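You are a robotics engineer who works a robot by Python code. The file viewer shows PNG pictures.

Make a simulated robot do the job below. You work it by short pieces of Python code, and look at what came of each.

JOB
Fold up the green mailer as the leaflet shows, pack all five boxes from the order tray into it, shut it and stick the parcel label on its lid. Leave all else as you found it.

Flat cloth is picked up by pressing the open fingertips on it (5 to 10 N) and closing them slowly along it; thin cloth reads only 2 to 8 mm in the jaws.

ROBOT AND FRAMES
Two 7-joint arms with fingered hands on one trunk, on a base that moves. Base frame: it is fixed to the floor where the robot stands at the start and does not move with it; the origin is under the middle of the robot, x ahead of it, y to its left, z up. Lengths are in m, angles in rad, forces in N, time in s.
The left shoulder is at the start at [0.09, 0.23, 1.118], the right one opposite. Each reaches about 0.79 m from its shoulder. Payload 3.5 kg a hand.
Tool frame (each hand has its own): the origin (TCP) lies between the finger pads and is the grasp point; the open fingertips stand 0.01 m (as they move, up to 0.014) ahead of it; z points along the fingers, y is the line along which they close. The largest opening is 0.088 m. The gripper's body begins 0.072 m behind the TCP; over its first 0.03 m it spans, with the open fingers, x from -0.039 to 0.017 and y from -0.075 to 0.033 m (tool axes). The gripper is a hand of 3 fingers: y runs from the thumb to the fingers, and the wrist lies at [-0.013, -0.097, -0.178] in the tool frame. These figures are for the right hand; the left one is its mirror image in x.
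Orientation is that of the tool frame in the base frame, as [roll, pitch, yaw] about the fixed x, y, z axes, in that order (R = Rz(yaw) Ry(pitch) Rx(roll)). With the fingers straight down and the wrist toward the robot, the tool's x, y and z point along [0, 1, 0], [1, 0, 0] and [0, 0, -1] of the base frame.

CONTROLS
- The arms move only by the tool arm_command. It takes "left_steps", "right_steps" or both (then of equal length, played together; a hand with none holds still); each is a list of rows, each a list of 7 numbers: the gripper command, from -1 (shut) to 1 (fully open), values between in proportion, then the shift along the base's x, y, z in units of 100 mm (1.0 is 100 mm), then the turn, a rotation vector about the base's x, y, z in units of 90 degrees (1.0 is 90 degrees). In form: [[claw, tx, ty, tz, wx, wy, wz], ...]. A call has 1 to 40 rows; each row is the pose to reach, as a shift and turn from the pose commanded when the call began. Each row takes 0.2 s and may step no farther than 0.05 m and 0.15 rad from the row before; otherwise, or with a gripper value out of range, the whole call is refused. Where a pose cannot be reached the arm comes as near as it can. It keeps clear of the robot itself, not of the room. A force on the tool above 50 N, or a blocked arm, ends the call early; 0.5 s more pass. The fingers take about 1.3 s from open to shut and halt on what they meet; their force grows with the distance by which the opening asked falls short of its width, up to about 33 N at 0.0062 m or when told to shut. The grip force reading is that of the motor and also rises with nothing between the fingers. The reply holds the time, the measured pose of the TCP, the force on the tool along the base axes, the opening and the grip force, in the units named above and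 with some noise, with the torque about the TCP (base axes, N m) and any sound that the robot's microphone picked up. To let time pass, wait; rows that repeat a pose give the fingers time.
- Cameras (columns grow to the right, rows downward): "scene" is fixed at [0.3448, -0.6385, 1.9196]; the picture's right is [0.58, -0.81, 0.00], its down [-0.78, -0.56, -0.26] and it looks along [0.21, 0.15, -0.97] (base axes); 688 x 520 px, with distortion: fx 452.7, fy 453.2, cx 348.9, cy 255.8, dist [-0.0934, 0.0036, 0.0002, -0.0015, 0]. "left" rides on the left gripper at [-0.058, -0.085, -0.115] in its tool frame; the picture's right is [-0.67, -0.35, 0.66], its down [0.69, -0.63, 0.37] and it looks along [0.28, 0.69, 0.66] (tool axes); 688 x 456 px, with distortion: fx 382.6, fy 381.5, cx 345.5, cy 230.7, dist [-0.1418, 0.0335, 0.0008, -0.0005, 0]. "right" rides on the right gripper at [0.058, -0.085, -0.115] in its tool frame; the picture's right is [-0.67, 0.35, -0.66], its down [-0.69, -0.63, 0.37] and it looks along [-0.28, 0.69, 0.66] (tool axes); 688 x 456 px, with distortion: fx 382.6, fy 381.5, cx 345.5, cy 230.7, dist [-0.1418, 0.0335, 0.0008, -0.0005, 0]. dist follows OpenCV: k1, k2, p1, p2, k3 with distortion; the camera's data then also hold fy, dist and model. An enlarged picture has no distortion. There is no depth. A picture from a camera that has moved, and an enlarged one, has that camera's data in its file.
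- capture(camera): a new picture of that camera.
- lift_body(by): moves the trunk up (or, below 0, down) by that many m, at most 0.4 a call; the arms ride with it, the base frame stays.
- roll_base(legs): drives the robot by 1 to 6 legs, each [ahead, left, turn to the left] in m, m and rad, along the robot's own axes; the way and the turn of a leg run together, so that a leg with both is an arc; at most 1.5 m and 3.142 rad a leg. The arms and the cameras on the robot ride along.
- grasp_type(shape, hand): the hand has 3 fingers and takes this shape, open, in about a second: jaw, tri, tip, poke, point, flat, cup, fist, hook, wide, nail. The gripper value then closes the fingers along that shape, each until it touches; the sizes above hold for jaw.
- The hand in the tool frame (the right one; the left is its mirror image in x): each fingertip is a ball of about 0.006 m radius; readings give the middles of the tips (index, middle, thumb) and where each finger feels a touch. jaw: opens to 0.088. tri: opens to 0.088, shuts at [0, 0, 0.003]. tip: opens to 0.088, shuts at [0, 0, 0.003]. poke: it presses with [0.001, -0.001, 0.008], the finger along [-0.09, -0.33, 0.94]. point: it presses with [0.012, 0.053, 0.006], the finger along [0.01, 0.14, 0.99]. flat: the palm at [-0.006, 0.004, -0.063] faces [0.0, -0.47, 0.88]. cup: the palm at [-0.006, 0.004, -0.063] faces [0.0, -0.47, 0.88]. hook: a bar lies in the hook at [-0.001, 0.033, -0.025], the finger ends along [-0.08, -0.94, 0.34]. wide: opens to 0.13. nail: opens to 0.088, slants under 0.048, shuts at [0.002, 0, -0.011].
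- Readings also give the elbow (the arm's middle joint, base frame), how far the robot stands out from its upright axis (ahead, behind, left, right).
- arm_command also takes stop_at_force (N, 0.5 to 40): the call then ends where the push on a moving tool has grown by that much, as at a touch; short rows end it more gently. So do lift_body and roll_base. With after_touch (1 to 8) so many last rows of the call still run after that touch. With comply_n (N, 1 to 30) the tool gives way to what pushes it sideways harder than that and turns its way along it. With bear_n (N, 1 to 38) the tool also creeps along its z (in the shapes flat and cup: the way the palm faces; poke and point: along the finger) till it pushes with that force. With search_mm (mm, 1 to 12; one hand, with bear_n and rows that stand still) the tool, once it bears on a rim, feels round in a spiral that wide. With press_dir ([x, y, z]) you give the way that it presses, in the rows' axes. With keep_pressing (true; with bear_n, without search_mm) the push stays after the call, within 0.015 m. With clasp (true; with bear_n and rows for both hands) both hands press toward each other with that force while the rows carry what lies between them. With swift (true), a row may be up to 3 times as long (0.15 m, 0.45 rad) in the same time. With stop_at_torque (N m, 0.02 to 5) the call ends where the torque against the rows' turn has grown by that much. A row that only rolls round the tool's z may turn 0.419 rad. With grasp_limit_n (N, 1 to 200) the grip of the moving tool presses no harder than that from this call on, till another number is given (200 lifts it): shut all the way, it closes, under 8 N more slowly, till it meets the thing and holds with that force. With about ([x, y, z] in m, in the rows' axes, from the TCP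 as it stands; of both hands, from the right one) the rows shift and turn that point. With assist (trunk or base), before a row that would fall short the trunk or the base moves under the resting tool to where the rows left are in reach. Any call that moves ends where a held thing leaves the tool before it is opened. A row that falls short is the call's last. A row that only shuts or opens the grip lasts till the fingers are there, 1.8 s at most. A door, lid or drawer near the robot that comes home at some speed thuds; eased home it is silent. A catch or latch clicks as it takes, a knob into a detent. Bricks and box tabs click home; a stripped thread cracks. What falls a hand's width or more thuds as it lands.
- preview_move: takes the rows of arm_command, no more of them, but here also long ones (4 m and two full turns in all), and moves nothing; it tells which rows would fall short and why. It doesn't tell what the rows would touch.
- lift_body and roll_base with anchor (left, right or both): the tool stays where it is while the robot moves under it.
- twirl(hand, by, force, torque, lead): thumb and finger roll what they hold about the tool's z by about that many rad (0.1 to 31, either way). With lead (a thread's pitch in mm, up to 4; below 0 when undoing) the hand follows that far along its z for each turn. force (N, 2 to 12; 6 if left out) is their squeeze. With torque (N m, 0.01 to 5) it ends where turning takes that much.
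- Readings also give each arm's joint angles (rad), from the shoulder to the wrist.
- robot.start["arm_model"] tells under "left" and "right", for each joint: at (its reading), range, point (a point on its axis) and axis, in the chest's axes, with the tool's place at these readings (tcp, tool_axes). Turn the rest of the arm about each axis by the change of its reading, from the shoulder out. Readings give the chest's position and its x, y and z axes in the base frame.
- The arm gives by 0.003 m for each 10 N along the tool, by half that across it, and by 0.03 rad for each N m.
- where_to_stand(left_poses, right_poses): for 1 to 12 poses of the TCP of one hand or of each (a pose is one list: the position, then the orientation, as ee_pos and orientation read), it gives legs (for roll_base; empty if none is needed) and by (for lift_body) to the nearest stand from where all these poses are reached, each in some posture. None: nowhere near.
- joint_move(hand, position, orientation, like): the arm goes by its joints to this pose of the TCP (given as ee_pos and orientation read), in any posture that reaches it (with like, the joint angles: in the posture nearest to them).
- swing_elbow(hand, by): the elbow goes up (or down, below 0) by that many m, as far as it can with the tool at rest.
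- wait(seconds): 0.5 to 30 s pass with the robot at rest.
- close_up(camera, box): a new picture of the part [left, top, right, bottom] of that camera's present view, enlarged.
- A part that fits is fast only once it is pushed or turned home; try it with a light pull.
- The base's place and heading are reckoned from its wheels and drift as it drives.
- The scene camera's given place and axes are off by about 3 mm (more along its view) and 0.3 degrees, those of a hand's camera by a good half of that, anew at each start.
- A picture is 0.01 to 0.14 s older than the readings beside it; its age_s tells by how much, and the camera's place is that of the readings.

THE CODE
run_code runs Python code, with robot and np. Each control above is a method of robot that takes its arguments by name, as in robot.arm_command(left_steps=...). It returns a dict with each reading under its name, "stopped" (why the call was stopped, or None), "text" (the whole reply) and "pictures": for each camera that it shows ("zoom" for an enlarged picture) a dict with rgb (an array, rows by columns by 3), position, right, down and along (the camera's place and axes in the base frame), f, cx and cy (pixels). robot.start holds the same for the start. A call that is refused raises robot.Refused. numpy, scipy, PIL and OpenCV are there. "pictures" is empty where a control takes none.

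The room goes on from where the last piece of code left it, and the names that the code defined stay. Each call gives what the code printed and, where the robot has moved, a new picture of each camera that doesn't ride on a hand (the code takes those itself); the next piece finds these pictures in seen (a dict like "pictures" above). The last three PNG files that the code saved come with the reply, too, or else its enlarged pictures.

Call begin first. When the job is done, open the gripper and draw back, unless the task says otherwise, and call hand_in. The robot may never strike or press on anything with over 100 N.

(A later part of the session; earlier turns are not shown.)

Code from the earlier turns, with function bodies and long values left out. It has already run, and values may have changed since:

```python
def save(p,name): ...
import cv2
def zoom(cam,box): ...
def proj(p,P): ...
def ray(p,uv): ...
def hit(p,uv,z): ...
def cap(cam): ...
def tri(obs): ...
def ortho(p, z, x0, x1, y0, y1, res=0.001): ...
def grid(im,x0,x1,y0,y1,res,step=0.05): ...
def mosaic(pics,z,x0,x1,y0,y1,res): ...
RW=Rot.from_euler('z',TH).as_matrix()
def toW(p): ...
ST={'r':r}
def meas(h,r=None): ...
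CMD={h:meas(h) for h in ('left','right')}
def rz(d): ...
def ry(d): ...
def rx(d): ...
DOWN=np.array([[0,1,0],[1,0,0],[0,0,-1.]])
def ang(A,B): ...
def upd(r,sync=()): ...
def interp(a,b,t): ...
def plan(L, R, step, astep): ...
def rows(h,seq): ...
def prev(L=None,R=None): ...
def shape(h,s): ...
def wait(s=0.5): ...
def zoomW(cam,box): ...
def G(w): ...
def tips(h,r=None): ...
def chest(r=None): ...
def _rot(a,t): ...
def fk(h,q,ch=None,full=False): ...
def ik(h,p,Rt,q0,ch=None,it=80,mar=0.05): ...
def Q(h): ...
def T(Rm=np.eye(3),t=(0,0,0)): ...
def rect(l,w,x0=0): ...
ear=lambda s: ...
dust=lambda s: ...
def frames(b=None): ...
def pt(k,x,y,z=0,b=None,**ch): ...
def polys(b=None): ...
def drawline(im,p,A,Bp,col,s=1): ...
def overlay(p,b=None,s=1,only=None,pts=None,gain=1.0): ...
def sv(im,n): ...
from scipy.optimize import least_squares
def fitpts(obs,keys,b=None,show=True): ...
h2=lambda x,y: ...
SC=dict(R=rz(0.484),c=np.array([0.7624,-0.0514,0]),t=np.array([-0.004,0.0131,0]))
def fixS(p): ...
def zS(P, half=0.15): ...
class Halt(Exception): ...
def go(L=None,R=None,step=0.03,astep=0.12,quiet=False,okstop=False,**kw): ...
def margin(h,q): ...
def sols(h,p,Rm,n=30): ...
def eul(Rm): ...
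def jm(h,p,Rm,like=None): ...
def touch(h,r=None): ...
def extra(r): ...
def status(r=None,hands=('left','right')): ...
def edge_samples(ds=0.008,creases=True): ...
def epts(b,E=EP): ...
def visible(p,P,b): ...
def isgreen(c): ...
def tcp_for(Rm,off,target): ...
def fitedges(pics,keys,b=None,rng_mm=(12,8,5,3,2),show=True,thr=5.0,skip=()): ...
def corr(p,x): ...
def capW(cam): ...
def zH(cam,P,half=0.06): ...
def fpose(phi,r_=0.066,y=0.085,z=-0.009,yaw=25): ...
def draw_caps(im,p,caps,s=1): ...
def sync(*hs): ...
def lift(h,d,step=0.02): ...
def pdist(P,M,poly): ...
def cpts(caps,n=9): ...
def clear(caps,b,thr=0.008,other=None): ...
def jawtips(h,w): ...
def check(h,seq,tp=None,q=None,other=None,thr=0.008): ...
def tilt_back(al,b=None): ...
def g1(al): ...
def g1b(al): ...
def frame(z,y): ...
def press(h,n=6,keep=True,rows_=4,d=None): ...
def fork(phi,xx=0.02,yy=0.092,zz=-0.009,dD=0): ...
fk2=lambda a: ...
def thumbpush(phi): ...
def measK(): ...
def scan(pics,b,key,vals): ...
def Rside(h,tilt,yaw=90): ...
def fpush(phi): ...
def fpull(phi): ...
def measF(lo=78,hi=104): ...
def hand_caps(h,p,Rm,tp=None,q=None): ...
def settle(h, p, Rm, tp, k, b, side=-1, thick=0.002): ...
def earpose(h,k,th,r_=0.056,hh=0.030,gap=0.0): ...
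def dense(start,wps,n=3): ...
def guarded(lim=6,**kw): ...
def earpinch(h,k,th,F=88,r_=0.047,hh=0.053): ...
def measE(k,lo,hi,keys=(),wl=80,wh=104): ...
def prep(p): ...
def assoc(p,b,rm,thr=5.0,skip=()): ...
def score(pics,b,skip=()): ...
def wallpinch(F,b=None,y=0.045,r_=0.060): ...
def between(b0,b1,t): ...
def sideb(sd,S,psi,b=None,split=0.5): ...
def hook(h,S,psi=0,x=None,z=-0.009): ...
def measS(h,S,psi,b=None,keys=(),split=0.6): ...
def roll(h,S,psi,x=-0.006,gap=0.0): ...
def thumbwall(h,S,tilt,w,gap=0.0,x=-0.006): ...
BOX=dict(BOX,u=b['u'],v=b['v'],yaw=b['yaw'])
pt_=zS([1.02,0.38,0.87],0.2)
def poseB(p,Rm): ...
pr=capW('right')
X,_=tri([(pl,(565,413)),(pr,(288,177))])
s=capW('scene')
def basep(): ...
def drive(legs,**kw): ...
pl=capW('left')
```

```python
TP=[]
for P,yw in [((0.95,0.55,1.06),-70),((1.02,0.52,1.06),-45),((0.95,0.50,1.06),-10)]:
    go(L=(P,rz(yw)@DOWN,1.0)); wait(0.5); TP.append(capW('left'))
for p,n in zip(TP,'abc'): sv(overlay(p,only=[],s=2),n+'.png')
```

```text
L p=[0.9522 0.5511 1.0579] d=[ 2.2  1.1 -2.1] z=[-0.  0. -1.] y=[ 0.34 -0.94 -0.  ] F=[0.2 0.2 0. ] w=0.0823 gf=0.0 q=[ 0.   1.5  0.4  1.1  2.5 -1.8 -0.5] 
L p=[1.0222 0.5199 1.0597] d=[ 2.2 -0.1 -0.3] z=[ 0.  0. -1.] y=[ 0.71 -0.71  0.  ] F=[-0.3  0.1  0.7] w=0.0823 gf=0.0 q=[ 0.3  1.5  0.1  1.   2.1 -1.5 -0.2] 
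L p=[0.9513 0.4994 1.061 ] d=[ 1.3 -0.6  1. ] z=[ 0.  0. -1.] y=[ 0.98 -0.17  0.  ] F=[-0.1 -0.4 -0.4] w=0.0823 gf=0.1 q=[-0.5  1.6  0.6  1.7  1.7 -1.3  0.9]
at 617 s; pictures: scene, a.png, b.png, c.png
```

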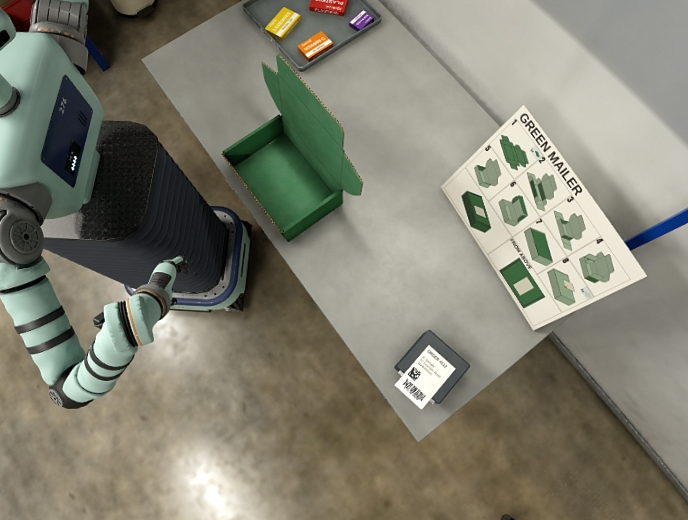

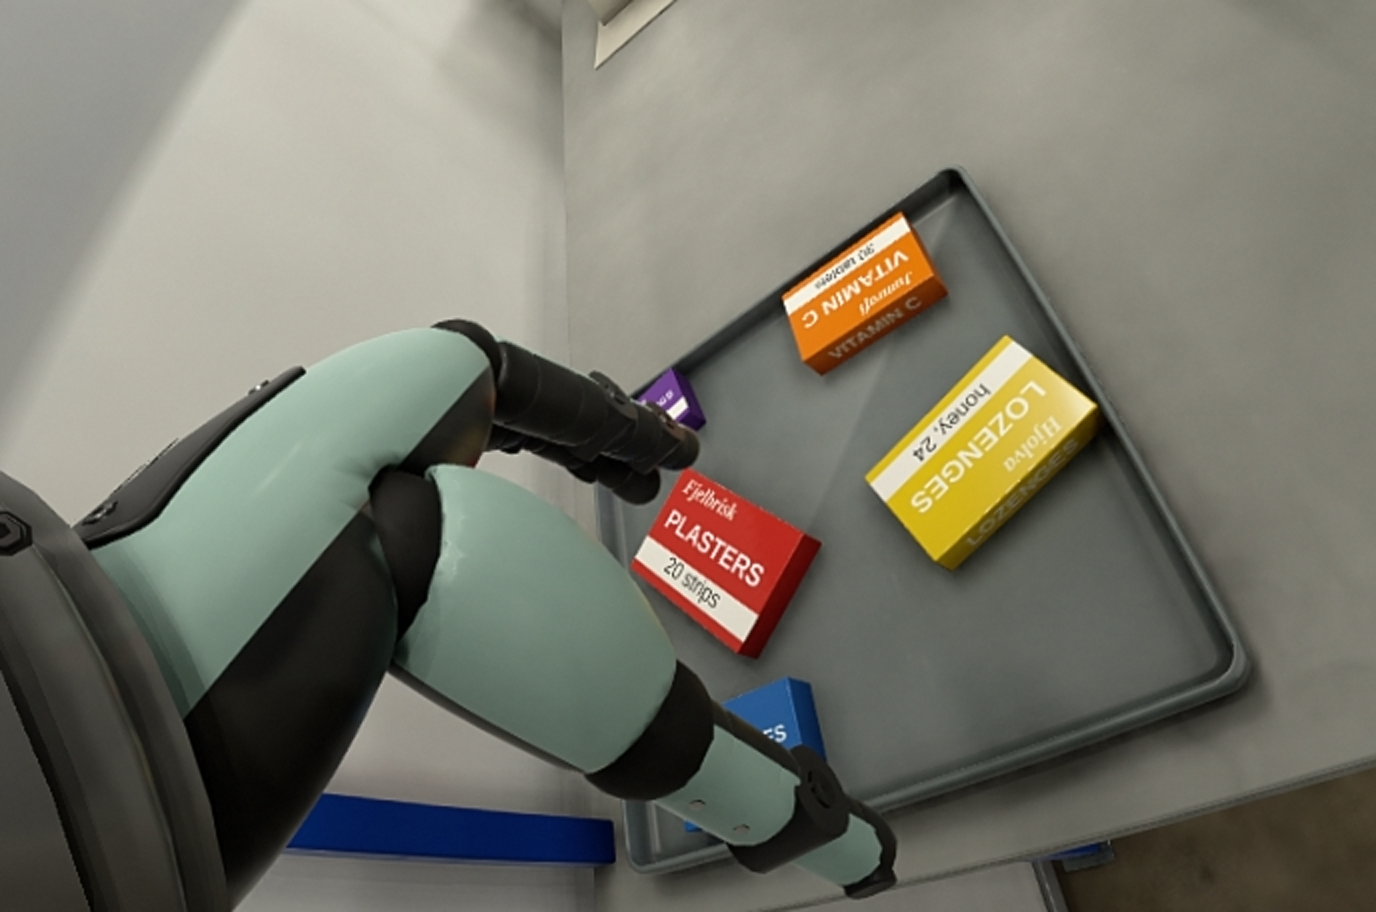

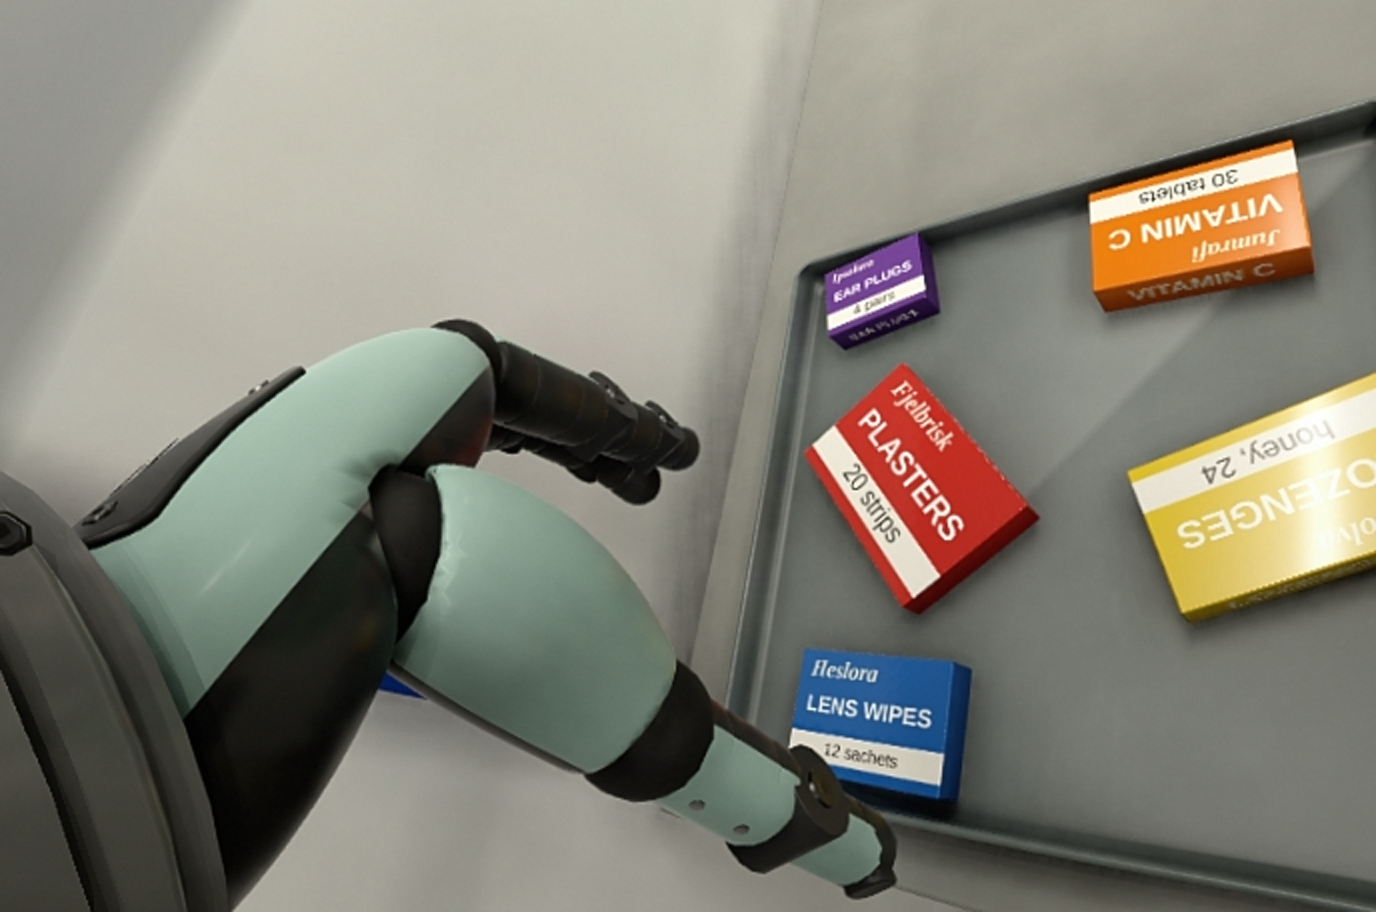

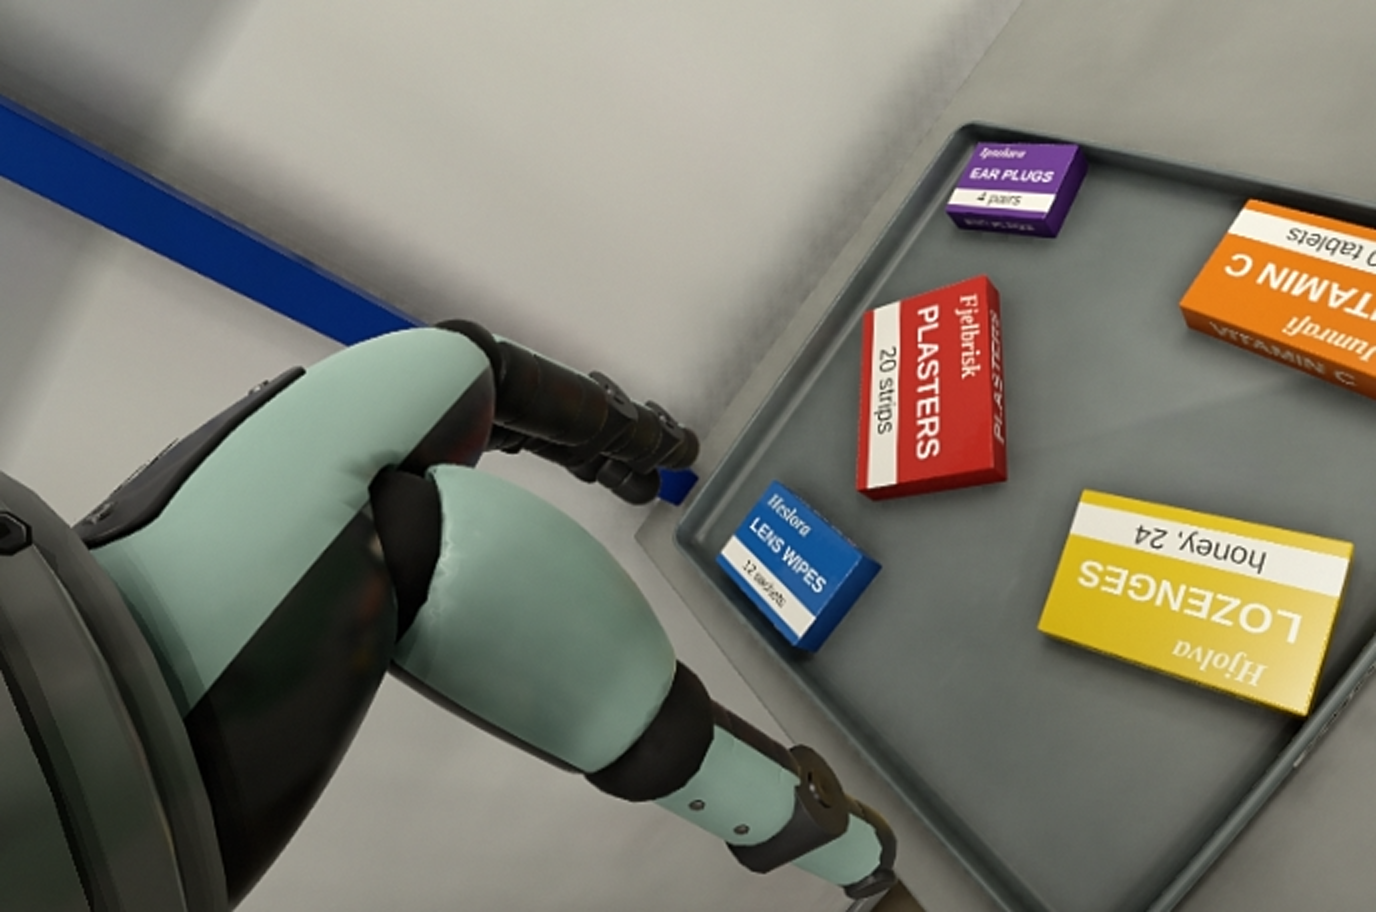

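```python
CN={'TL':(-1,1),'TR':(1,1),'BR':(1,-1),'BL':(-1,-1)}
def icorner(it,k):
    low=k[0]=='b'; sx,sy=CN[k[-2:]]
    return np.array([it['u'],it['v'],it['z']+(0 if low else it['h'])])+rz(it['yaw'])@np.array([sx*it['l']/2,sy*it['w']/2,0])
OBS={'orange':[(0,dict(BL=(902,212),BR=(782,295),TR=(803,361),TL=(941,277),bTR=(821,375),bTL=(948,294))),(1,dict(BL=(1292,141),BR=(1088,194),TR=(1096,291),TL=(1311,246),bTR=(1107,312),bTL=(1313,273))),(2,dict(BR=(1249,199),TR=(1180,306),bTR=(1188,326)))],
'yellow':[(0,dict(BL=(1006,335),BR=(865,478),TR=(937,562),TL=(1097,406),bTR=(951,571))),(1,dict(BR=(1128,471),TR=(1183,614),bTR=(1191,623))),(2,dict(BL=(1353,544),BR=(1084,489),TR=(1038,629),TL=(1308,716)))],
'red':[(0,dict(TL=(688,469),TR=(804,533),BR=(739,653),BL=(631,565),bTR=(821,543),bBR=(756,658))),(1,dict(TL=(903,363),TR=(1026,503),BR=(903,605),BL=(807,451),bTR=(1040,517),bBR=(919,614))),(2,dict(TL=(987,276),TR=(994,467),BR=(857,489),BL=(864,312),bTR=(1007,480),bBR=(872,501),bTL=(998,293)))],
'blue':[(1,dict(TL=(805,649),TR=(954,659),BR=(940,799),bTR=(972,669),bBR=(957,799))),(2,dict(TL=(775,480),TR=(864,554),BR=(795,646),BL=(715,561),bTR=(881,567),bBR=(813,652))),(0,dict(TR=(788,677),bTR=(810,683)))],
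'purple':[(1,dict(TL=(825,273),TR=(918,233),BR=(927,291),BL=(828,332),bBR=(941,311),bBL=(844,349),bTR=(932,254))),(2,dict(TL=(978,143),TR=(1077,143),BR=(1046,214),BL=(947,207),bBR=(1057,238),bBL=(960,229),bTR=(1087,166)))]}
IT={}
for k,y0,c in [('orange',0,(0.97,0.28)),('yellow',20,(0.94,0.4)),('red',135,(1.09,0.38)),('blue',170,(1.1,0.48)),('purple',190,(1.12,0.27))]:
    mk=lambda x:dict(u=x[0],v=x[1],z=x[2],yaw=x[3]*100,l=x[4],w=x[5],h=x[6])
    def res(x): return np.concatenate([proj(TP[i],icorner(mk(x),n))[0]-((np.array(uv)+0.5)/2-0.5) for i,d in OBS[k] for n,uv in d.items()]+[[(x[2]-0.854)*1500]])
    s=least_squares(res,[c[0],c[1],0.854,y0/100,0.08,0.05,0.025]); IT[k]=mk(s.x); print(k,{a:round(float(v),4) for a,v in IT[k].items()},'rms',np.sqrt(np.mean(s.fun**2)).round(2))
print(tri([(TP[1],(403,132)),(TP[2],(483,62))]))
a=ortho(TP[0],0.878,0.85,1.25,0.18,0.6,0.0005)[0]; b_=ortho(TP[1],0.878,0.85,1.25,0.18,0.6,0.0005)[0]
def idraw(im,its,x1=1.25,y1=0.6,res=0.0005):
    for it in its: cv2.polylines(im,[np.array([[(y1-c[1])/res,(x1-c[0])/res] for c in (icorner(it,n) for n in CN)]).round().astype(np.int32)],True,(255,0,255),1)
    return im
sv(idraw(grid(a,0.85,1.25,0.18,0.6,0.0005),IT.values()),'a.png'); sv(idraw(grid(b_,0.85,1.25,0.18,0.6,0.0005),IT.values()),'b.png')
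sv(idraw(grid(ortho(pt_,0.878,0.85,1.25,0.18,0.6,0.0005)[0],0.85,1.25,0.18,0.6,0.0005),IT.values()),'c.png')
```

```text
orange {'u': 0.9733, 'v': 0.3037, 'z': 0.8537, 'yaw': 3.1222, 'l': 0.0845, 'w': 0.0551, 'h': 0.0174} rms 0.92
yellow {'u': 0.9429, 'v': 0.4286, 'z': 0.8538, 'yaw': 22.109, 'l': 0.0944, 'w': 0.0599, 'h': 0.0147} rms 0.42
red {'u': 1.0977, 'v': 0.4173, 'z': 0.8537, 'yaw': 132.3461, 'l': 0.1037, 'w': 0.069, 'h': 0.0158} rms 0.62
blue {'u': 1.0959, 'v': 0.5296, 'z': 0.8538, 'yaw': 182.5711, 'l': 0.0746, 'w': 0.0547, 'h': 0.0174} rms 0.51
purple {'u': 1.1321, 'v': 0.3039, 'z': 0.854, 'yaw': 194.0578, 'l': 0.0587, 'w': 0.0421, 'h': 0.0189} rms 0.66
(array([1.1771, 0.2837, 0.8774]), [array([0.3, 0.2]), array([-0.2, -0.3])])
at 617 s; pictures: a.png, b.png, c.png
```

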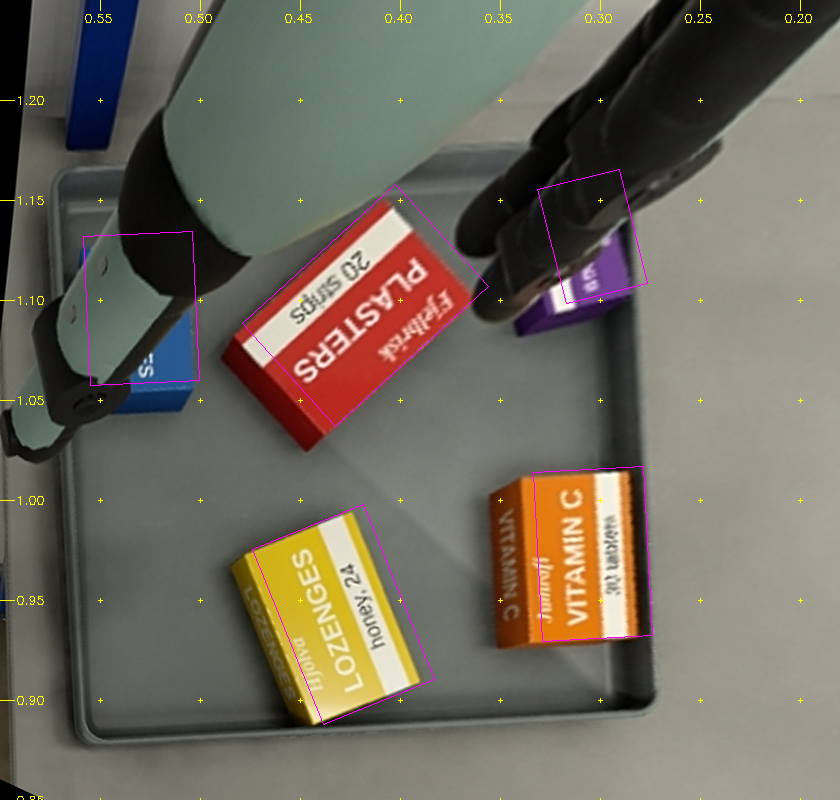

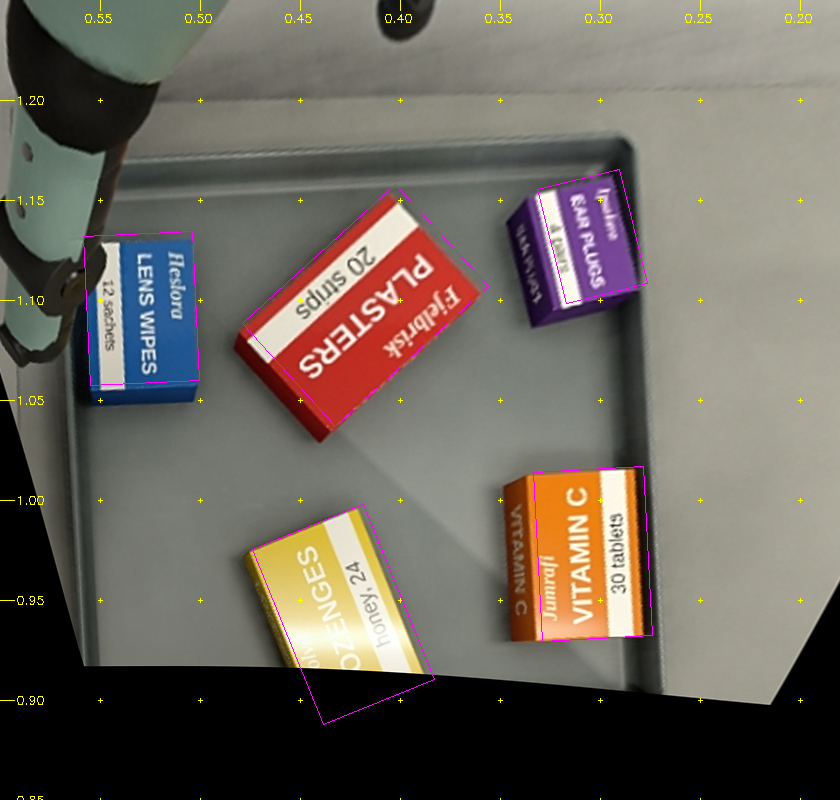

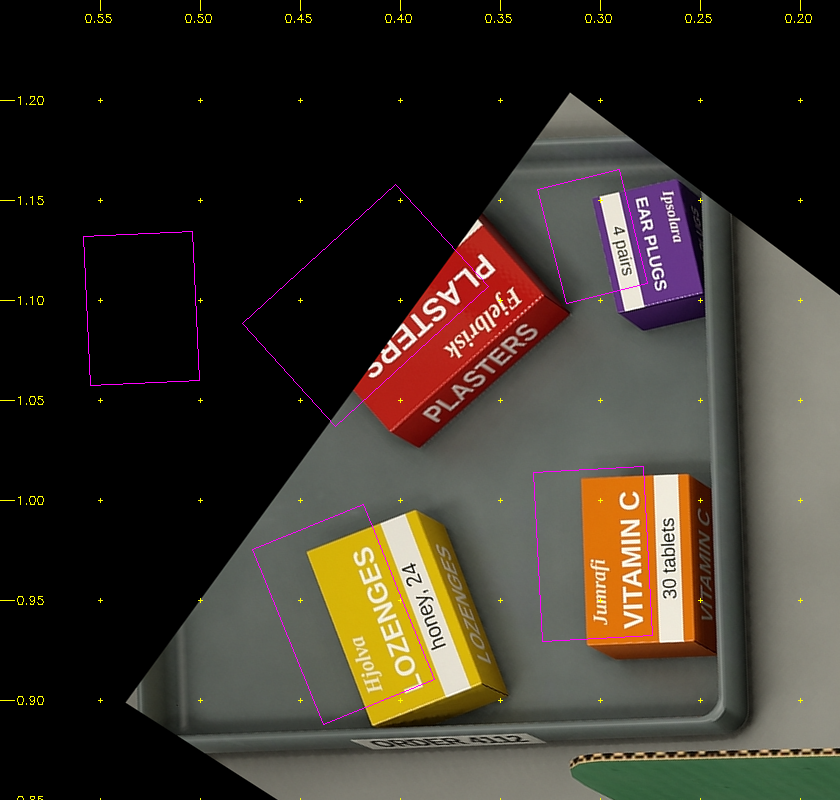

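```python
SO={'orange':dict(TL=(281,261),TR=(406,180),BR=(467,243),BL=(342,328)),'yellow':dict(TL=(106,159),TR=(207,43),BR=(295,91),BL=(195,210),bBL=(199,235),bBR=(298,118)),'red':dict(TL=(526,72),TR=(341,40),bTL=(525,98),bTR=(343,65)),'purple':dict(TL=(683,103),BL=(623,60),BR=(551,130),TR=(611,172),bBR=(552,151))}
names=list(IT); c0=np.array([1.03,0.35,0])
def mkall(x): return {k:dict(u=x[4+6*i],v=x[5+6*i],z=x[3],yaw=x[6+6*i]*100,l=x[7+6*i],w=x[8+6*i],h=x[9+6*i]) for i,k in enumerate(names)}
def res(x):
    A=mkall(x); out=[]
    for k in names:
        out+=[proj(TP[i],icorner(A[k],n))[0]-((np.array(uv)+0.5)/2-0.5) for i,d in OBS[k] for n,uv in d.items()]
        out+=[(proj(pt_,rz(x[2]*100).T@(icorner(A[k],n)-c0-[x[0],x[1],0])+c0)[0]-uv)*0.7 for n,uv in SO.get(k,{}).items()]
    return np.concatenate(out+[[(x[3]-0.855)*500]])
x0=[0,0.03,0,0.854]+[v for k in names for v in (IT[k]['u'],IT[k]['v'],IT[k]['yaw']/100,IT[k]['l'],IT[k]['w'],IT[k]['h'])]
s=least_squares(res,x0); print(s.x[:4],np.sqrt(np.mean(s.fun**2))); A=mkall(s.x)
for k in A: print(k,{a:round(float(v),4) for a,v in A[k].items()})
print(tri([(TP[0],(478,84)),(TP[1],(700,46))]))
for z in (0.868,0.872,0.877): print(z,hit(TP[0],[[440,104],[400,133],[345,177]],z)[:,:2].round(4).tolist(),hit(TP[1],[[660,57],[530,95],[460,115]],z)[:,:2].round(4).tolist())
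```

```text
[-0.0006  0.0201  0.0118  0.8531] 0.7700828150050364
orange {'u': 0.9734, 'v': 0.3044, 'z': 0.8531, 'yaw': 3.2537, 'l': 0.0841, 'w': 0.0539, 'h': 0.0193}
yellow {'u': 0.9428, 'v': 0.4288, 'z': 0.8531, 'yaw': 21.8084, 'l': 0.0938, 'w': 0.0597, 'h': 0.0165}
red {'u': 1.0977, 'v': 0.4174, 'z': 0.8531, 'yaw': 132.4411, 'l': 0.1037, 'w': 0.069, 'h': 0.0166}
blue {'u': 1.0962, 'v': 0.5296, 'z': 0.8531, 'yaw': 182.5988, 'l': 0.0747, 'w': 0.0548, 'h': 0.0176}
purple {'u': 1.1325, 'v': 0.3033, 'z': 0.8531, 'yaw': 193.9077, 'l': 0.0592, 'w': 0.0426, 'h': 0.0183}
(array([0.8952, 0.2543, 0.8598]), [array([ 0.4, -2.2]), array([-2.4,  3.1])])
0.868 [[0.9436, 0.2592], [1.0021, 0.2625], [1.0936, 0.2736]] [[0.9213, 0.2602], [1.0328, 0.268], [1.1094, 0.2716]]
0.872 [[0.9427, 0.2638], [1.0003, 0.2671], [1.0907, 0.278]] [[0.9213, 0.2638], [1.0313, 0.2715], [1.107, 0.275]]
0.877 [[0.9414, 0.2696], [0.9981, 0.2728], [1.087, 0.2836]] [[0.9213, 0.2684], [1.0295, 0.2759], [1.1039, 0.2794]]
at 617 s; pictures: none, as the robot has not moved
```

```python
IT=A
def rereg(t,th,c):
    # new = rz(th)(old-c)+c+t
    Rn=rz(th); t=np.array([t[0],t[1],0]); c=np.array([c[0],c[1],0])
    f=lambda P:Rn@(np.array(P)-c)+c+t
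    SC['t']=f(SC['c']+SC['t'])-SC['c']; SC['R']=Rn@SC['R']
    P=f([BOX['u'],BOX['v'],0]); BOX.update(u=P[0],v=P[1],yaw=BOX['yaw']+th)
rereg(s.x[:2],s.x[2]*100,c0)
BOX.update(K=86,D=0,DL=0,DR=0,U=0)
print({k:BOX[k] for k in('u','v','yaw')})
def gp(k,yaw,z=0.8665,tilt=0): return (np.array([IT[k]['u'],IT[k]['v'],z]),rz(yaw)@ry(-tilt)@DOWN)
def pp(x,y,z,yaw=-90): return (pt('B',x,y,z),rz(BOX['yaw']+yaw)@DOWN)
q=Q('left')
for k,yw in [('red',42.4),('yellow',-68.2),('orange',3.3),('blue',2.6),('purple',13.9),('purple',-76)]:
    q_,e=ik('left',*gp(k,yw),q); print(k,yw,q_.round(2),round(e,4))
q=check('left',[('via',(np.array([0.8,0.38,1.02]),rz(-70)@DOWN),BOX),('via2',(np.array([0.67,0.25,1.02]),rz(-88)@DOWN),BOX),('R up',pp(0.015,-0.045,0.13),BOX),('R',pp(0.015,-0.045,0.014),BOX),('L',pp(0.015,0.045,0.014),BOX),('L2',pp(0.025,0.045,0.03),BOX)],tp=jawtips('left',0.08),thr=0.02)
```

```text
{'u': np.float64(0.6778477402213973), 'v': np.float64(-7.434817442304384e-05), 'yaw': np.float64(2.50868582858444)}
red 42.4 [-1.1   2.52  0.27  1.36  1.69 -0.51  2.08] 0.1258
yellow -68.2 [ 0.14  1.2  -0.04  1.32  2.02 -1.2  -0.54] 0.0002
orange 3.3 [ 0.58  1.09 -0.55  1.54  1.   -1.48  1.64] 0.0
blue 2.6 [ 0.63  1.15 -0.38  0.66  1.33 -0.91  0.49] 0.0
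purple 13.9 [-1.1   2.52  0.46  1.45  1.13 -0.52  2.2 ] 0.1669
purple -76 [ 1.    0.83 -0.21  0.38  1.78 -1.43 -0.89] 0.0927
via [0.8  0.38 1.02] q [-0.4  1.4  0.6  2.1  2.  -1.3  0.1]  {}
via2 [0.67 0.25 1.02] q [ 0.3  1.3 -0.   2.5  1.9 -1.5  0.5] ERR 0.003 {}
R up [ 0.695 -0.044  0.983] q [ 1.1  0.5 -0.7  1.6  1.4 -1.6  0.6]  {}
R [ 0.695 -0.044  0.867] q [ 0.9  0.4 -0.8  1.5  1.2 -1.3  0.4]  {'f0d-B': 4, 'f1d-B': 4, 'td-B': 5, 'f0d-table': 6, 'f1d-table': 6, 'td-table': 7}
L [0.691 0.046 0.867] q [ 0.7  0.6 -0.7  1.8  1.2 -1.4  0.5]  {'f0d-B': 4, 'f1d-B': 4, 'td-B': 5, 'tp-IL': 19, 'f0d-table': 6, 'f1d-table': 6, 'td-table': 7}
L2 [0.701 0.046 0.883] q [ 0.7  0.7 -0.7  1.8  1.3 -1.4  0.5]  {'tp-IL': 19, 'wrist-D': 17, 'fore-D': 17, 'wrist-DL': 17, 'fore-DL': 13}
at 617 s; pictures: none, as the robot has not moved
```

```python
r=upd(robot.lift_body(by=-0.08),sync=('left','right')); print(fk('left',Q('left'),None,True)[2][[1,3,5]])
P,Rm=gp('yellow',-68.2)
go(L=(P+[0,0,0.05],Rm,G(0.082)))
def iover(p,its,s=2,pts=None,gain=1.0,b=None,only=[]):
    im=overlay(p,b,only=only,s=s,pts=pts,gain=gain)
    for it in its:
        C=[icorner(it,n) for n in CN]
        for i in range(4): drawline(im,p,C[i],C[(i+1)%4],(0,255,255),s)
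    return im
pl=capW('left'); sv(iover(pl,IT.values(),s=1.5,pts=[P+Rm@np.array(t) for t in jawtips('left',0.082)]),'a.png')
```

```text
[[0.4606 0.4254 1.109 ]
 [0.6185 0.6832 1.0968]
 [0.8542 0.5319 1.1612]]
L p=[0.9431 0.4286 0.914 ] d=[ 0.3 -0.1 -2.5] z=[-0.    0.01 -1.  ] y=[ 0.37 -0.93 -0.01] F=[0.3 0.5 0. ] w=0.0817 gf=0.0 q=[ 0.   1.4  0.4  1.5  2.2 -1.5 -0.3]
at 622 s; pictures: scene, a.png
```

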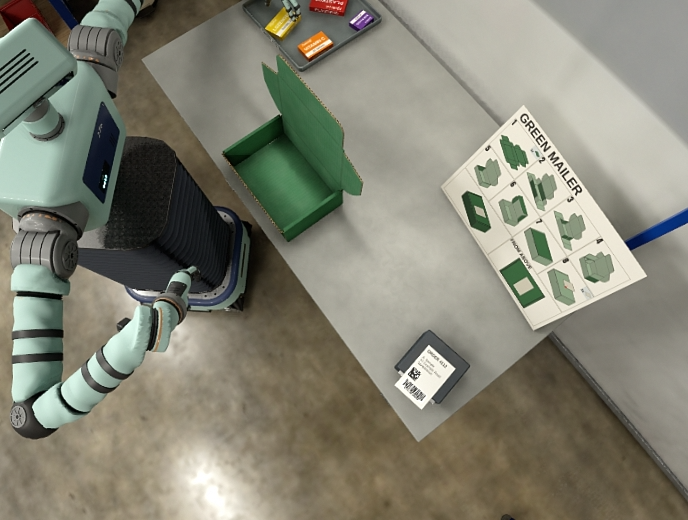

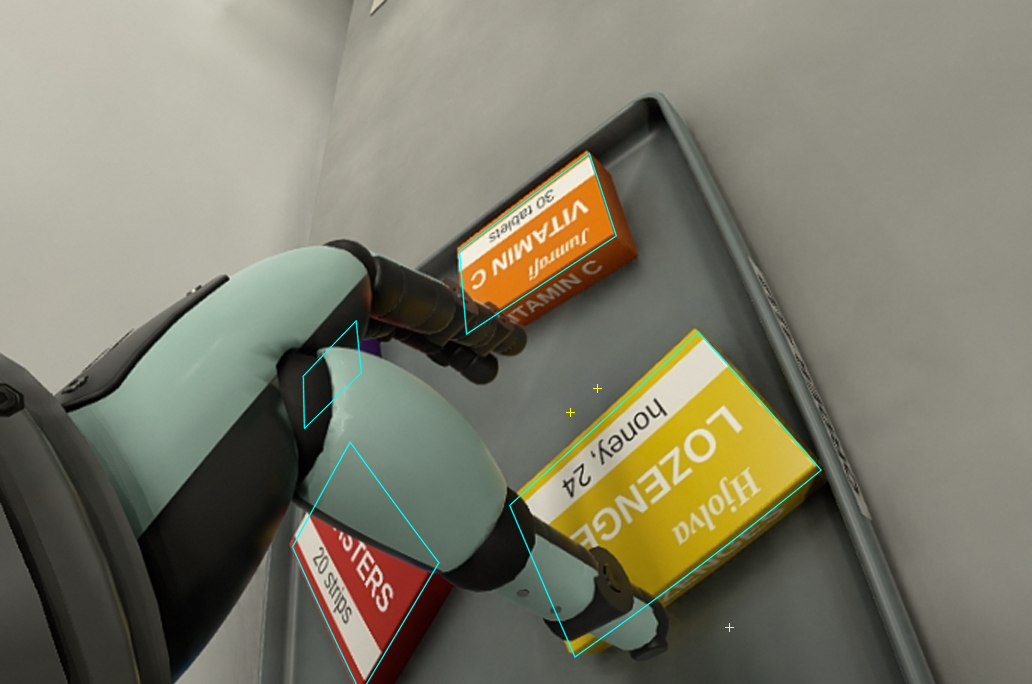

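```python
def pick(P,Rm,n=8):
    guarded(4,L=(P,Rm))
    go(L=(None,None,-1),grasp_limit_n=n,quiet=True); wait(0.5); status(hands=('left',))
    go(L=(P+[0,0,0.035],Rm),step=0.012,quiet=True); go(L=(np.array([P[0],P[1],0.985]),Rm))
pick(P,Rm)
VIA=[(np.array([0.80,0.37,0.985]),rz(-80)@DOWN),(np.array([0.68,0.29,0.985]),rz(-112)@DOWN),(np.array([0.67,0.18,0.985]),rz(-105)@DOWN),(np.array([0.675,0.10,0.985]),rz(-90)@DOWN)]
q=check('left',[(i,p,BOX) for i,p in enumerate(dense(CMD['left'],VIA,2))],thr=0.03)
pl=capW('left'); save(pl,'a.png')
```

```text
L p=[0.9437 0.4285 0.8657] d=[ 0.8 -0.3 -0.8] z=[-0.    0.01 -1.  ] y=[ 0.37 -0.93 -0.01] F=[-0.3 -0.5 -0.9] w=0.0817 gf=0.0 q=[ 0.   1.3  0.3  1.5  2.1 -1.4 -0.3] 
L p=[0.9437 0.4284 0.8657] d=[ 0.9 -0.3 -0.8] z=[-0.  0. -1.] y=[ 0.37 -0.93 -0.  ] F=[ 0.1  0.4 -0.1] w=0.0555 gf=8.0 q=[ 0.   1.3  0.3  1.5  2.1 -1.4 -0.3] touch: [[-0.0054, 0.0298, 0.0033], [0.0087, 0.0293, 0.0029], [0.0009, -0.0296, 0.0039]]
L p=[0.9463 0.4289 0.9857] d=[3.4 0.2 0.7] z=[-0.    0.01 -1.  ] y=[ 0.37 -0.93 -0.01] F=[ 0.6 -0.2  0.1] w=0.0554 gf=8.1 q=[-0.   1.5  0.5  1.5  2.3 -1.6 -0.2] touch: [[-0.0045, 0.0283, 0.003], [0.0096, 0.0295, 0.0038], [0.0006, -0.0307, 0.0033]]
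0 [0.871 0.399 0.985] q [-0.2  1.4  0.7  1.8  2.3 -1.6 -0.1]  {}
1 [0.8   0.37  0.985] q [-0.3  1.4  0.8  2.1  2.3 -1.5  0.1]  {}
2 [0.74  0.33  0.985] q [-0.3  1.4  0.7  2.3  2.4 -1.5 -0. ]  {}
3 [0.68  0.29  0.985] q [-0.1  1.6  0.5  2.4  2.5 -1.4 -0.1]  {}
4 [0.675 0.235 0.985] q [ 0.5  1.7 -0.2  2.4  2.3 -1.1 -0.1]  {}
5 [0.67  0.18  0.985] q [ 1.   1.5 -0.5  2.4  2.1 -1.3  0.3]  {}
6 [0.673 0.14  0.985] q [ 1.1  1.3 -0.6  2.3  1.9 -1.3  0.6]  {}
7 [0.675 0.1   0.985] q [ 1.2  1.2 -0.8  2.3  1.8 -1.4  0.9]  {}
at 628 s; pictures: scene, a.png
```

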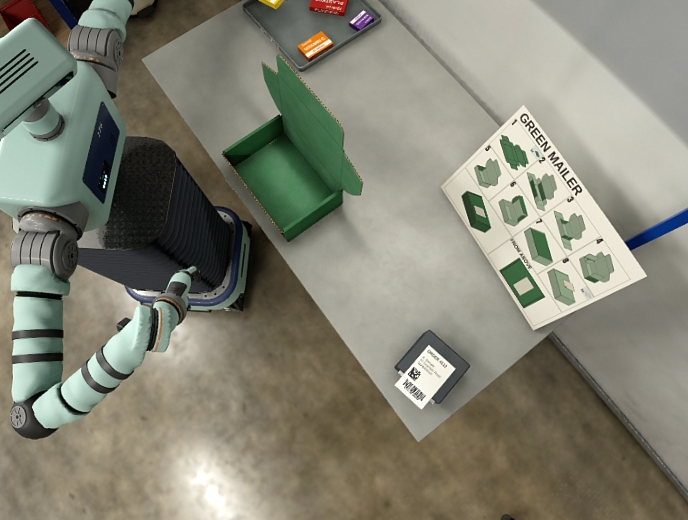

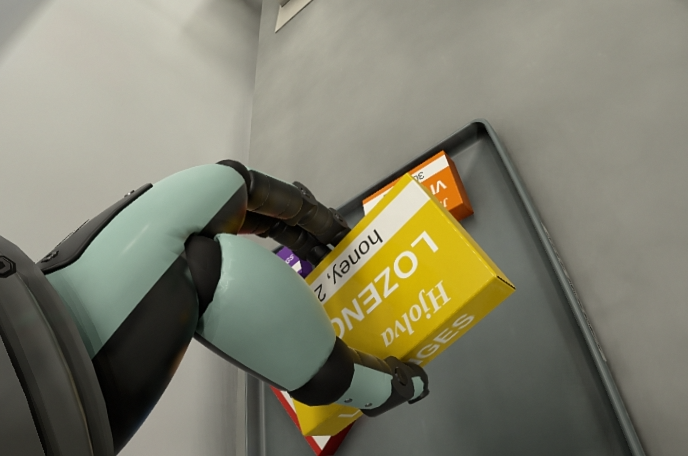

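```python
go(L=VIA[:2]); wait(0.5); p1=capW('left')
b=fitedges([p1],['u','v','yaw'])
go(L=VIA[2:]); wait(0.5); p2=capW('left')
b=fitedges([p1,p2],['u','v','yaw','K','D','F'],b)
ps=zS(pt('B',0,0,0.06),0.24); bs=fitedges([ps],['u','v','yaw','K','D','F'])
sv(overlay(p1,b),'a.png'); sv(overlay(p2,b),'b.png'); print(fk('left',Q('left'),None,True)[2][[1,3,5]])
```

```text
L p=[0.6818 0.2902 0.9852] d=[1.8 0.2 0.2] z=[ 0.    0.01 -1.  ] y=[-0.37 -0.93 -0.01] F=[0.1 0.3 0. ] w=0.0557 gf=8.3 q=[-0.1  1.5  0.5  2.4  2.5 -1.5 -0.1] touch: [[-0.0058, 0.0285, 0.0034], [0.0075, 0.0293, 0.003], [-0.0014, -0.0311, 0.0028]]
{'u': 0.6756, 'v': 0.0028, 'yaw': 2.1} n 142 med mm 0.69
L p=[0.6761 0.1001 0.9856] d=[1.1 0.1 0.6] z=[-0.  0. -1.] y=[ 0. -1. -0.] F=[-0.4 -1.2 -0.8] w=0.0557 gf=8.1 q=[ 1.2  1.2 -0.7  2.3  1.8 -1.5  0.9] touch: [[-0.0036, 0.0294, 0.0026], [0.008, 0.0295, 0.0036], [-0.0009, -0.031, 0.0026]]
{'u': 0.675, 'v': 0.0005, 'yaw': 2.3, 'K': 88.5, 'D': -3.6, 'F': 87.8} n 328 med mm 0.61
{'u': 0.6805, 'v': -0.0002, 'yaw': 2.0, 'K': 87.5, 'D': -1.8, 'F': 85.0} n 268 med mm 0.4
[[0.4814 0.4041 1.1157]
 [0.7772 0.4633 1.0926]
 [0.6879 0.1999 1.1649]]
at 634 s; pictures: scene, a.png, b.png
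```

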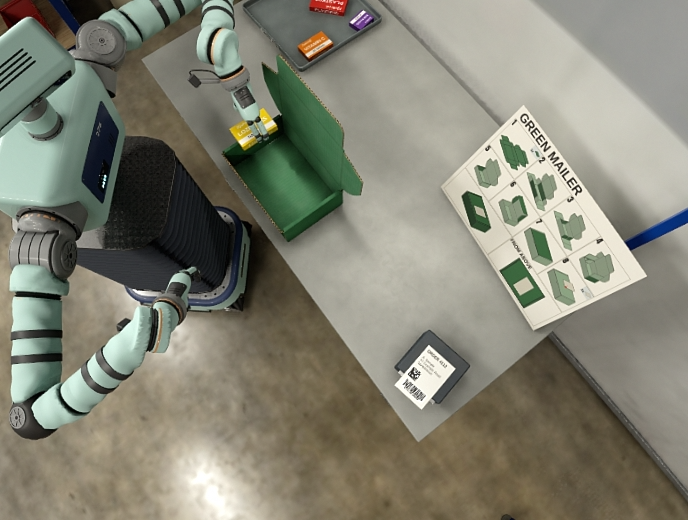

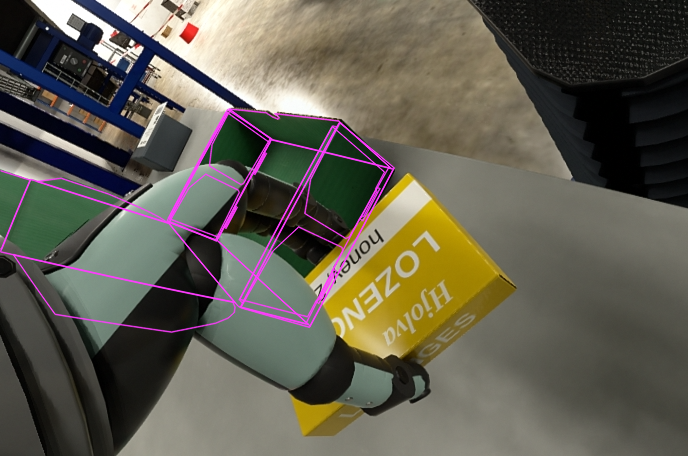

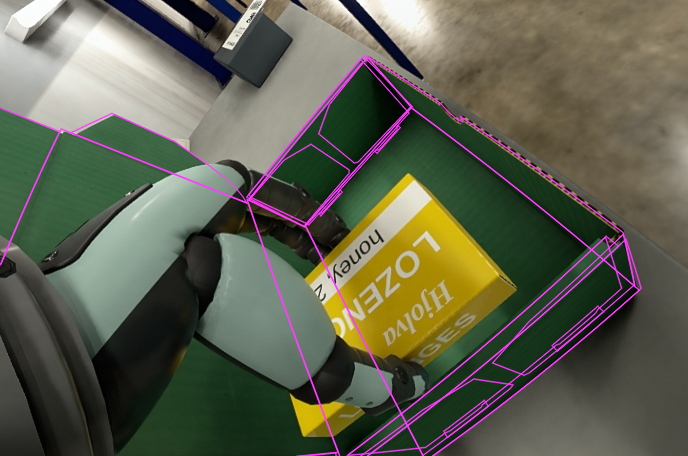

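```python
BOX.update(u=0.676,v=0.0005,yaw=2.2,K=87.5,D=-2,F=87)
def place(x,y,zs,wopen,yaw=-90,gz=0.013):
    P,Rm=pp(x,y,zs+gz,yaw)
    up=np.array([P[0],P[1],0.985])
    check('left',[('up',(up,Rm),BOX),('at',(P,Rm),BOX)],thr=0.012)
    guarded(5,L=(up,Rm),quiet=True); guarded(5,L=(P+[0,0,0.012],Rm),quiet=True)
    r=go(L=(P-[0,0,0.004],Rm),step=0.004,stop_at_force=2.0); print('touch z',meas('left')[0][2]-P[2],r['stopped'])
    go(L=(None,None,G(wopen)),quiet=True); wait(0.5); status(hands=('left',))
    guarded(4,L=(up,Rm),quiet=True)
place(0.015,-0.05,0,0.074)
pl=capW('left'); save(pl,'a.png')
```

```text
up [ 0.693 -0.049  0.985] q [ 1.4  0.7 -0.9  1.8  1.7 -1.5  0.8]  {'fore-U': 7, 'fore-DL': 10}
at [ 0.693 -0.049  0.866] q [ 1.2  0.6 -0.9  1.7  1.4 -1.3  0.7]  {'f0d-B': 4, 'f1d-B': 3, 'td-B': 3, 'fore-D': 3, 'fore-DL': -12, 'f0d-table': 6, 'f1d-table': 5, 'td-table': 5}
  >> the left forearm leant on something, up to 35 N
  >> hardest press of base, trunk or arm so far: 41 N
  >> hardest press of base, trunk or arm so far: 41 N
  >> stopped in row 4 (left hand): the force on the tool changed by as much as was asked; the commanded pose now lies on the row's line, as far along as the tool got
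L p=[ 0.6936 -0.0487  0.865 ] d=[0. 0. 0.] z=[ 0.    0.01 -1.  ] y=[ 0.04 -1.   -0.01] F=[-0.5 -0.4  0.6] w=0.0537 gf=7.8 q=[ 1.2  0.7 -0.9  1.7  1.4 -1.3  0.7] touch: [[-0.0046, 0.0294, 0.0029], [0.0088, 0.0292, 0.0035], [0.0002, -0.0314, 0.0013]]
touch z -0.001000000000000112 stopped in row 4 (left hand): the force on the tool changed by as much as was asked; the commanded pose now lies on the row's line, as far along as the tool got
  >> hardest press of base, trunk or arm so far: 41 N
  >> hardest press of base, trunk or arm so far: 41 N
L p=[ 0.6937 -0.0487  0.8649] d=[ 0.1  0.  -0.1] z=[ 0.    0.01 -1.  ] y=[ 0.04 -1.   -0.01] F=[-0.3  0.4  0.4] w=0.0725 gf=0.1 q=[ 1.2  0.7 -0.9  1.7  1.4 -1.3  0.7] 
  >> hardest press of base, trunk or arm so far: 41 N
at 654 s; hardest press of base, trunk or arm so far: 41 N; pictures: scene, a.png
```

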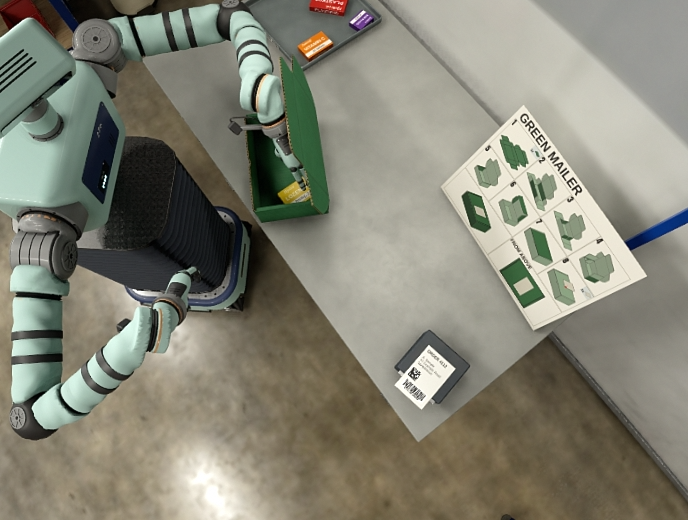

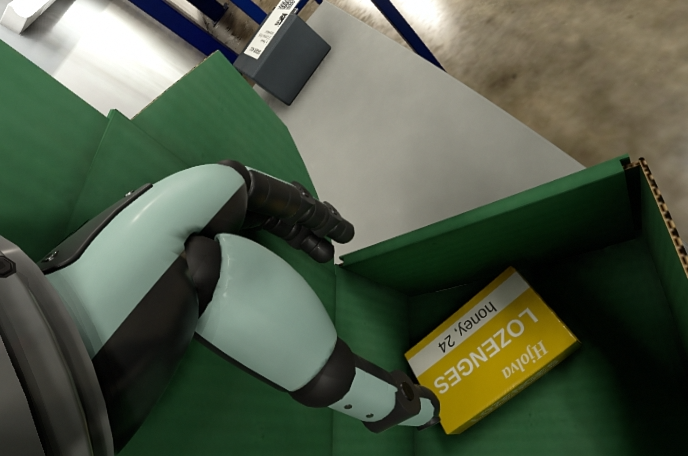

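```python
ps=zS(pt('B',0,0,0.1),0.24); print(ST['r']['text'])
C=hit(ps,[[0,0]],0.931)
best=None
for yw in (-26,-30,-34):
  for du in(-0.01,0.01):
    for dv in(-0.02,0,0.02):
        b=dict(BOX,yaw=yw,u=BOX['u']+du,v=BOX['v']+dv); sc=score([ps,pl],b)
        if best is None or sc>best[0]: best=(sc,b)
b=fitedges([ps,pl],['u','v','yaw','K','D','F','DL','DR','U'],best[1],rng_mm=(20,15,12,8,5,3,2))
sv(overlay(ps,b,s=1.5),'a.png'); save(ps,'b.png'); sv(overlay(pl,b),'c.png')
```

```text
time_s: 654.3
left_ee_pos: [0.6447, -0.2582, 0.9864]
left_orientation: [-3.138, 0.003, -0.274]
left_wrist_force: [-0.1, -0.7, 0.2]
left_moment: [0.04, 0.01, 0.03]
left_width: 0.0725
left_gripper_force: 0.2
left_shape: jaw
left_fingertips: [[-0.0054, 0.043, 0.0026], [0.0091, 0.0423, 0.0029], [0.0003, -0.0446, 0.0025]]
left_joint angles: [1.447, 0.745, -0.885, 1.773, 1.677, -1.511, 0.838]
left_elbow: [0.8274, 0.0679, 1.0864]
right_ee_pos: [0.2925, -0.2506, 0.9683]
right_orientation: [3.141, -0.002, 2.087]
right_wrist_force: [0.5, 0.7, 0.5]
right_moment: [0.01, -0.01, 0.0]
right_width: 0.0503
right_gripper_force: 0.1
right_shape: jaw
right_fingertips: [[0.0053, 0.0313, 0.0027], [-0.0084, 0.0303, 0.0029], [-0.0012, -0.0315, 0.0033]]
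right_joint angles: [0.084, 1.484, 0.314, 2.292, 2.536, -1.557, -0.297]
right_elbow: [-0.0507, -0.2176, 1.0847]
left joints allow a turn about the tool's z of: [1.571, -2.094]
trunk travel left (down, up): [-0.192, 0.263]
robot x, y, heading: [0.3378, 0.1713, -0.965]
stands out: [0.582, 0.249, 0.411, 0.611]
chest position: [0.354, 0.1502, 1.1127]
chest axes: [[0.56, -0.8075, -0.185], [0.8219, 0.5697, 0.0012], [0.1045, -0.1527, 0.9827]]
hardest press of base, trunk or arm so far: 41 N
{'u': 0.6916, 'v': 0.0337, 'yaw': -26.4, 'K': 103.1, 'D': -27.2, 'F': 98.6, 'DL': -39.4, 'DR': -6.4, 'U': 15.9} n 234 med mm 0.13
at 654 s; hardest press of base, trunk or arm so far: 41 N; pictures: a.png, b.png, c.png
```

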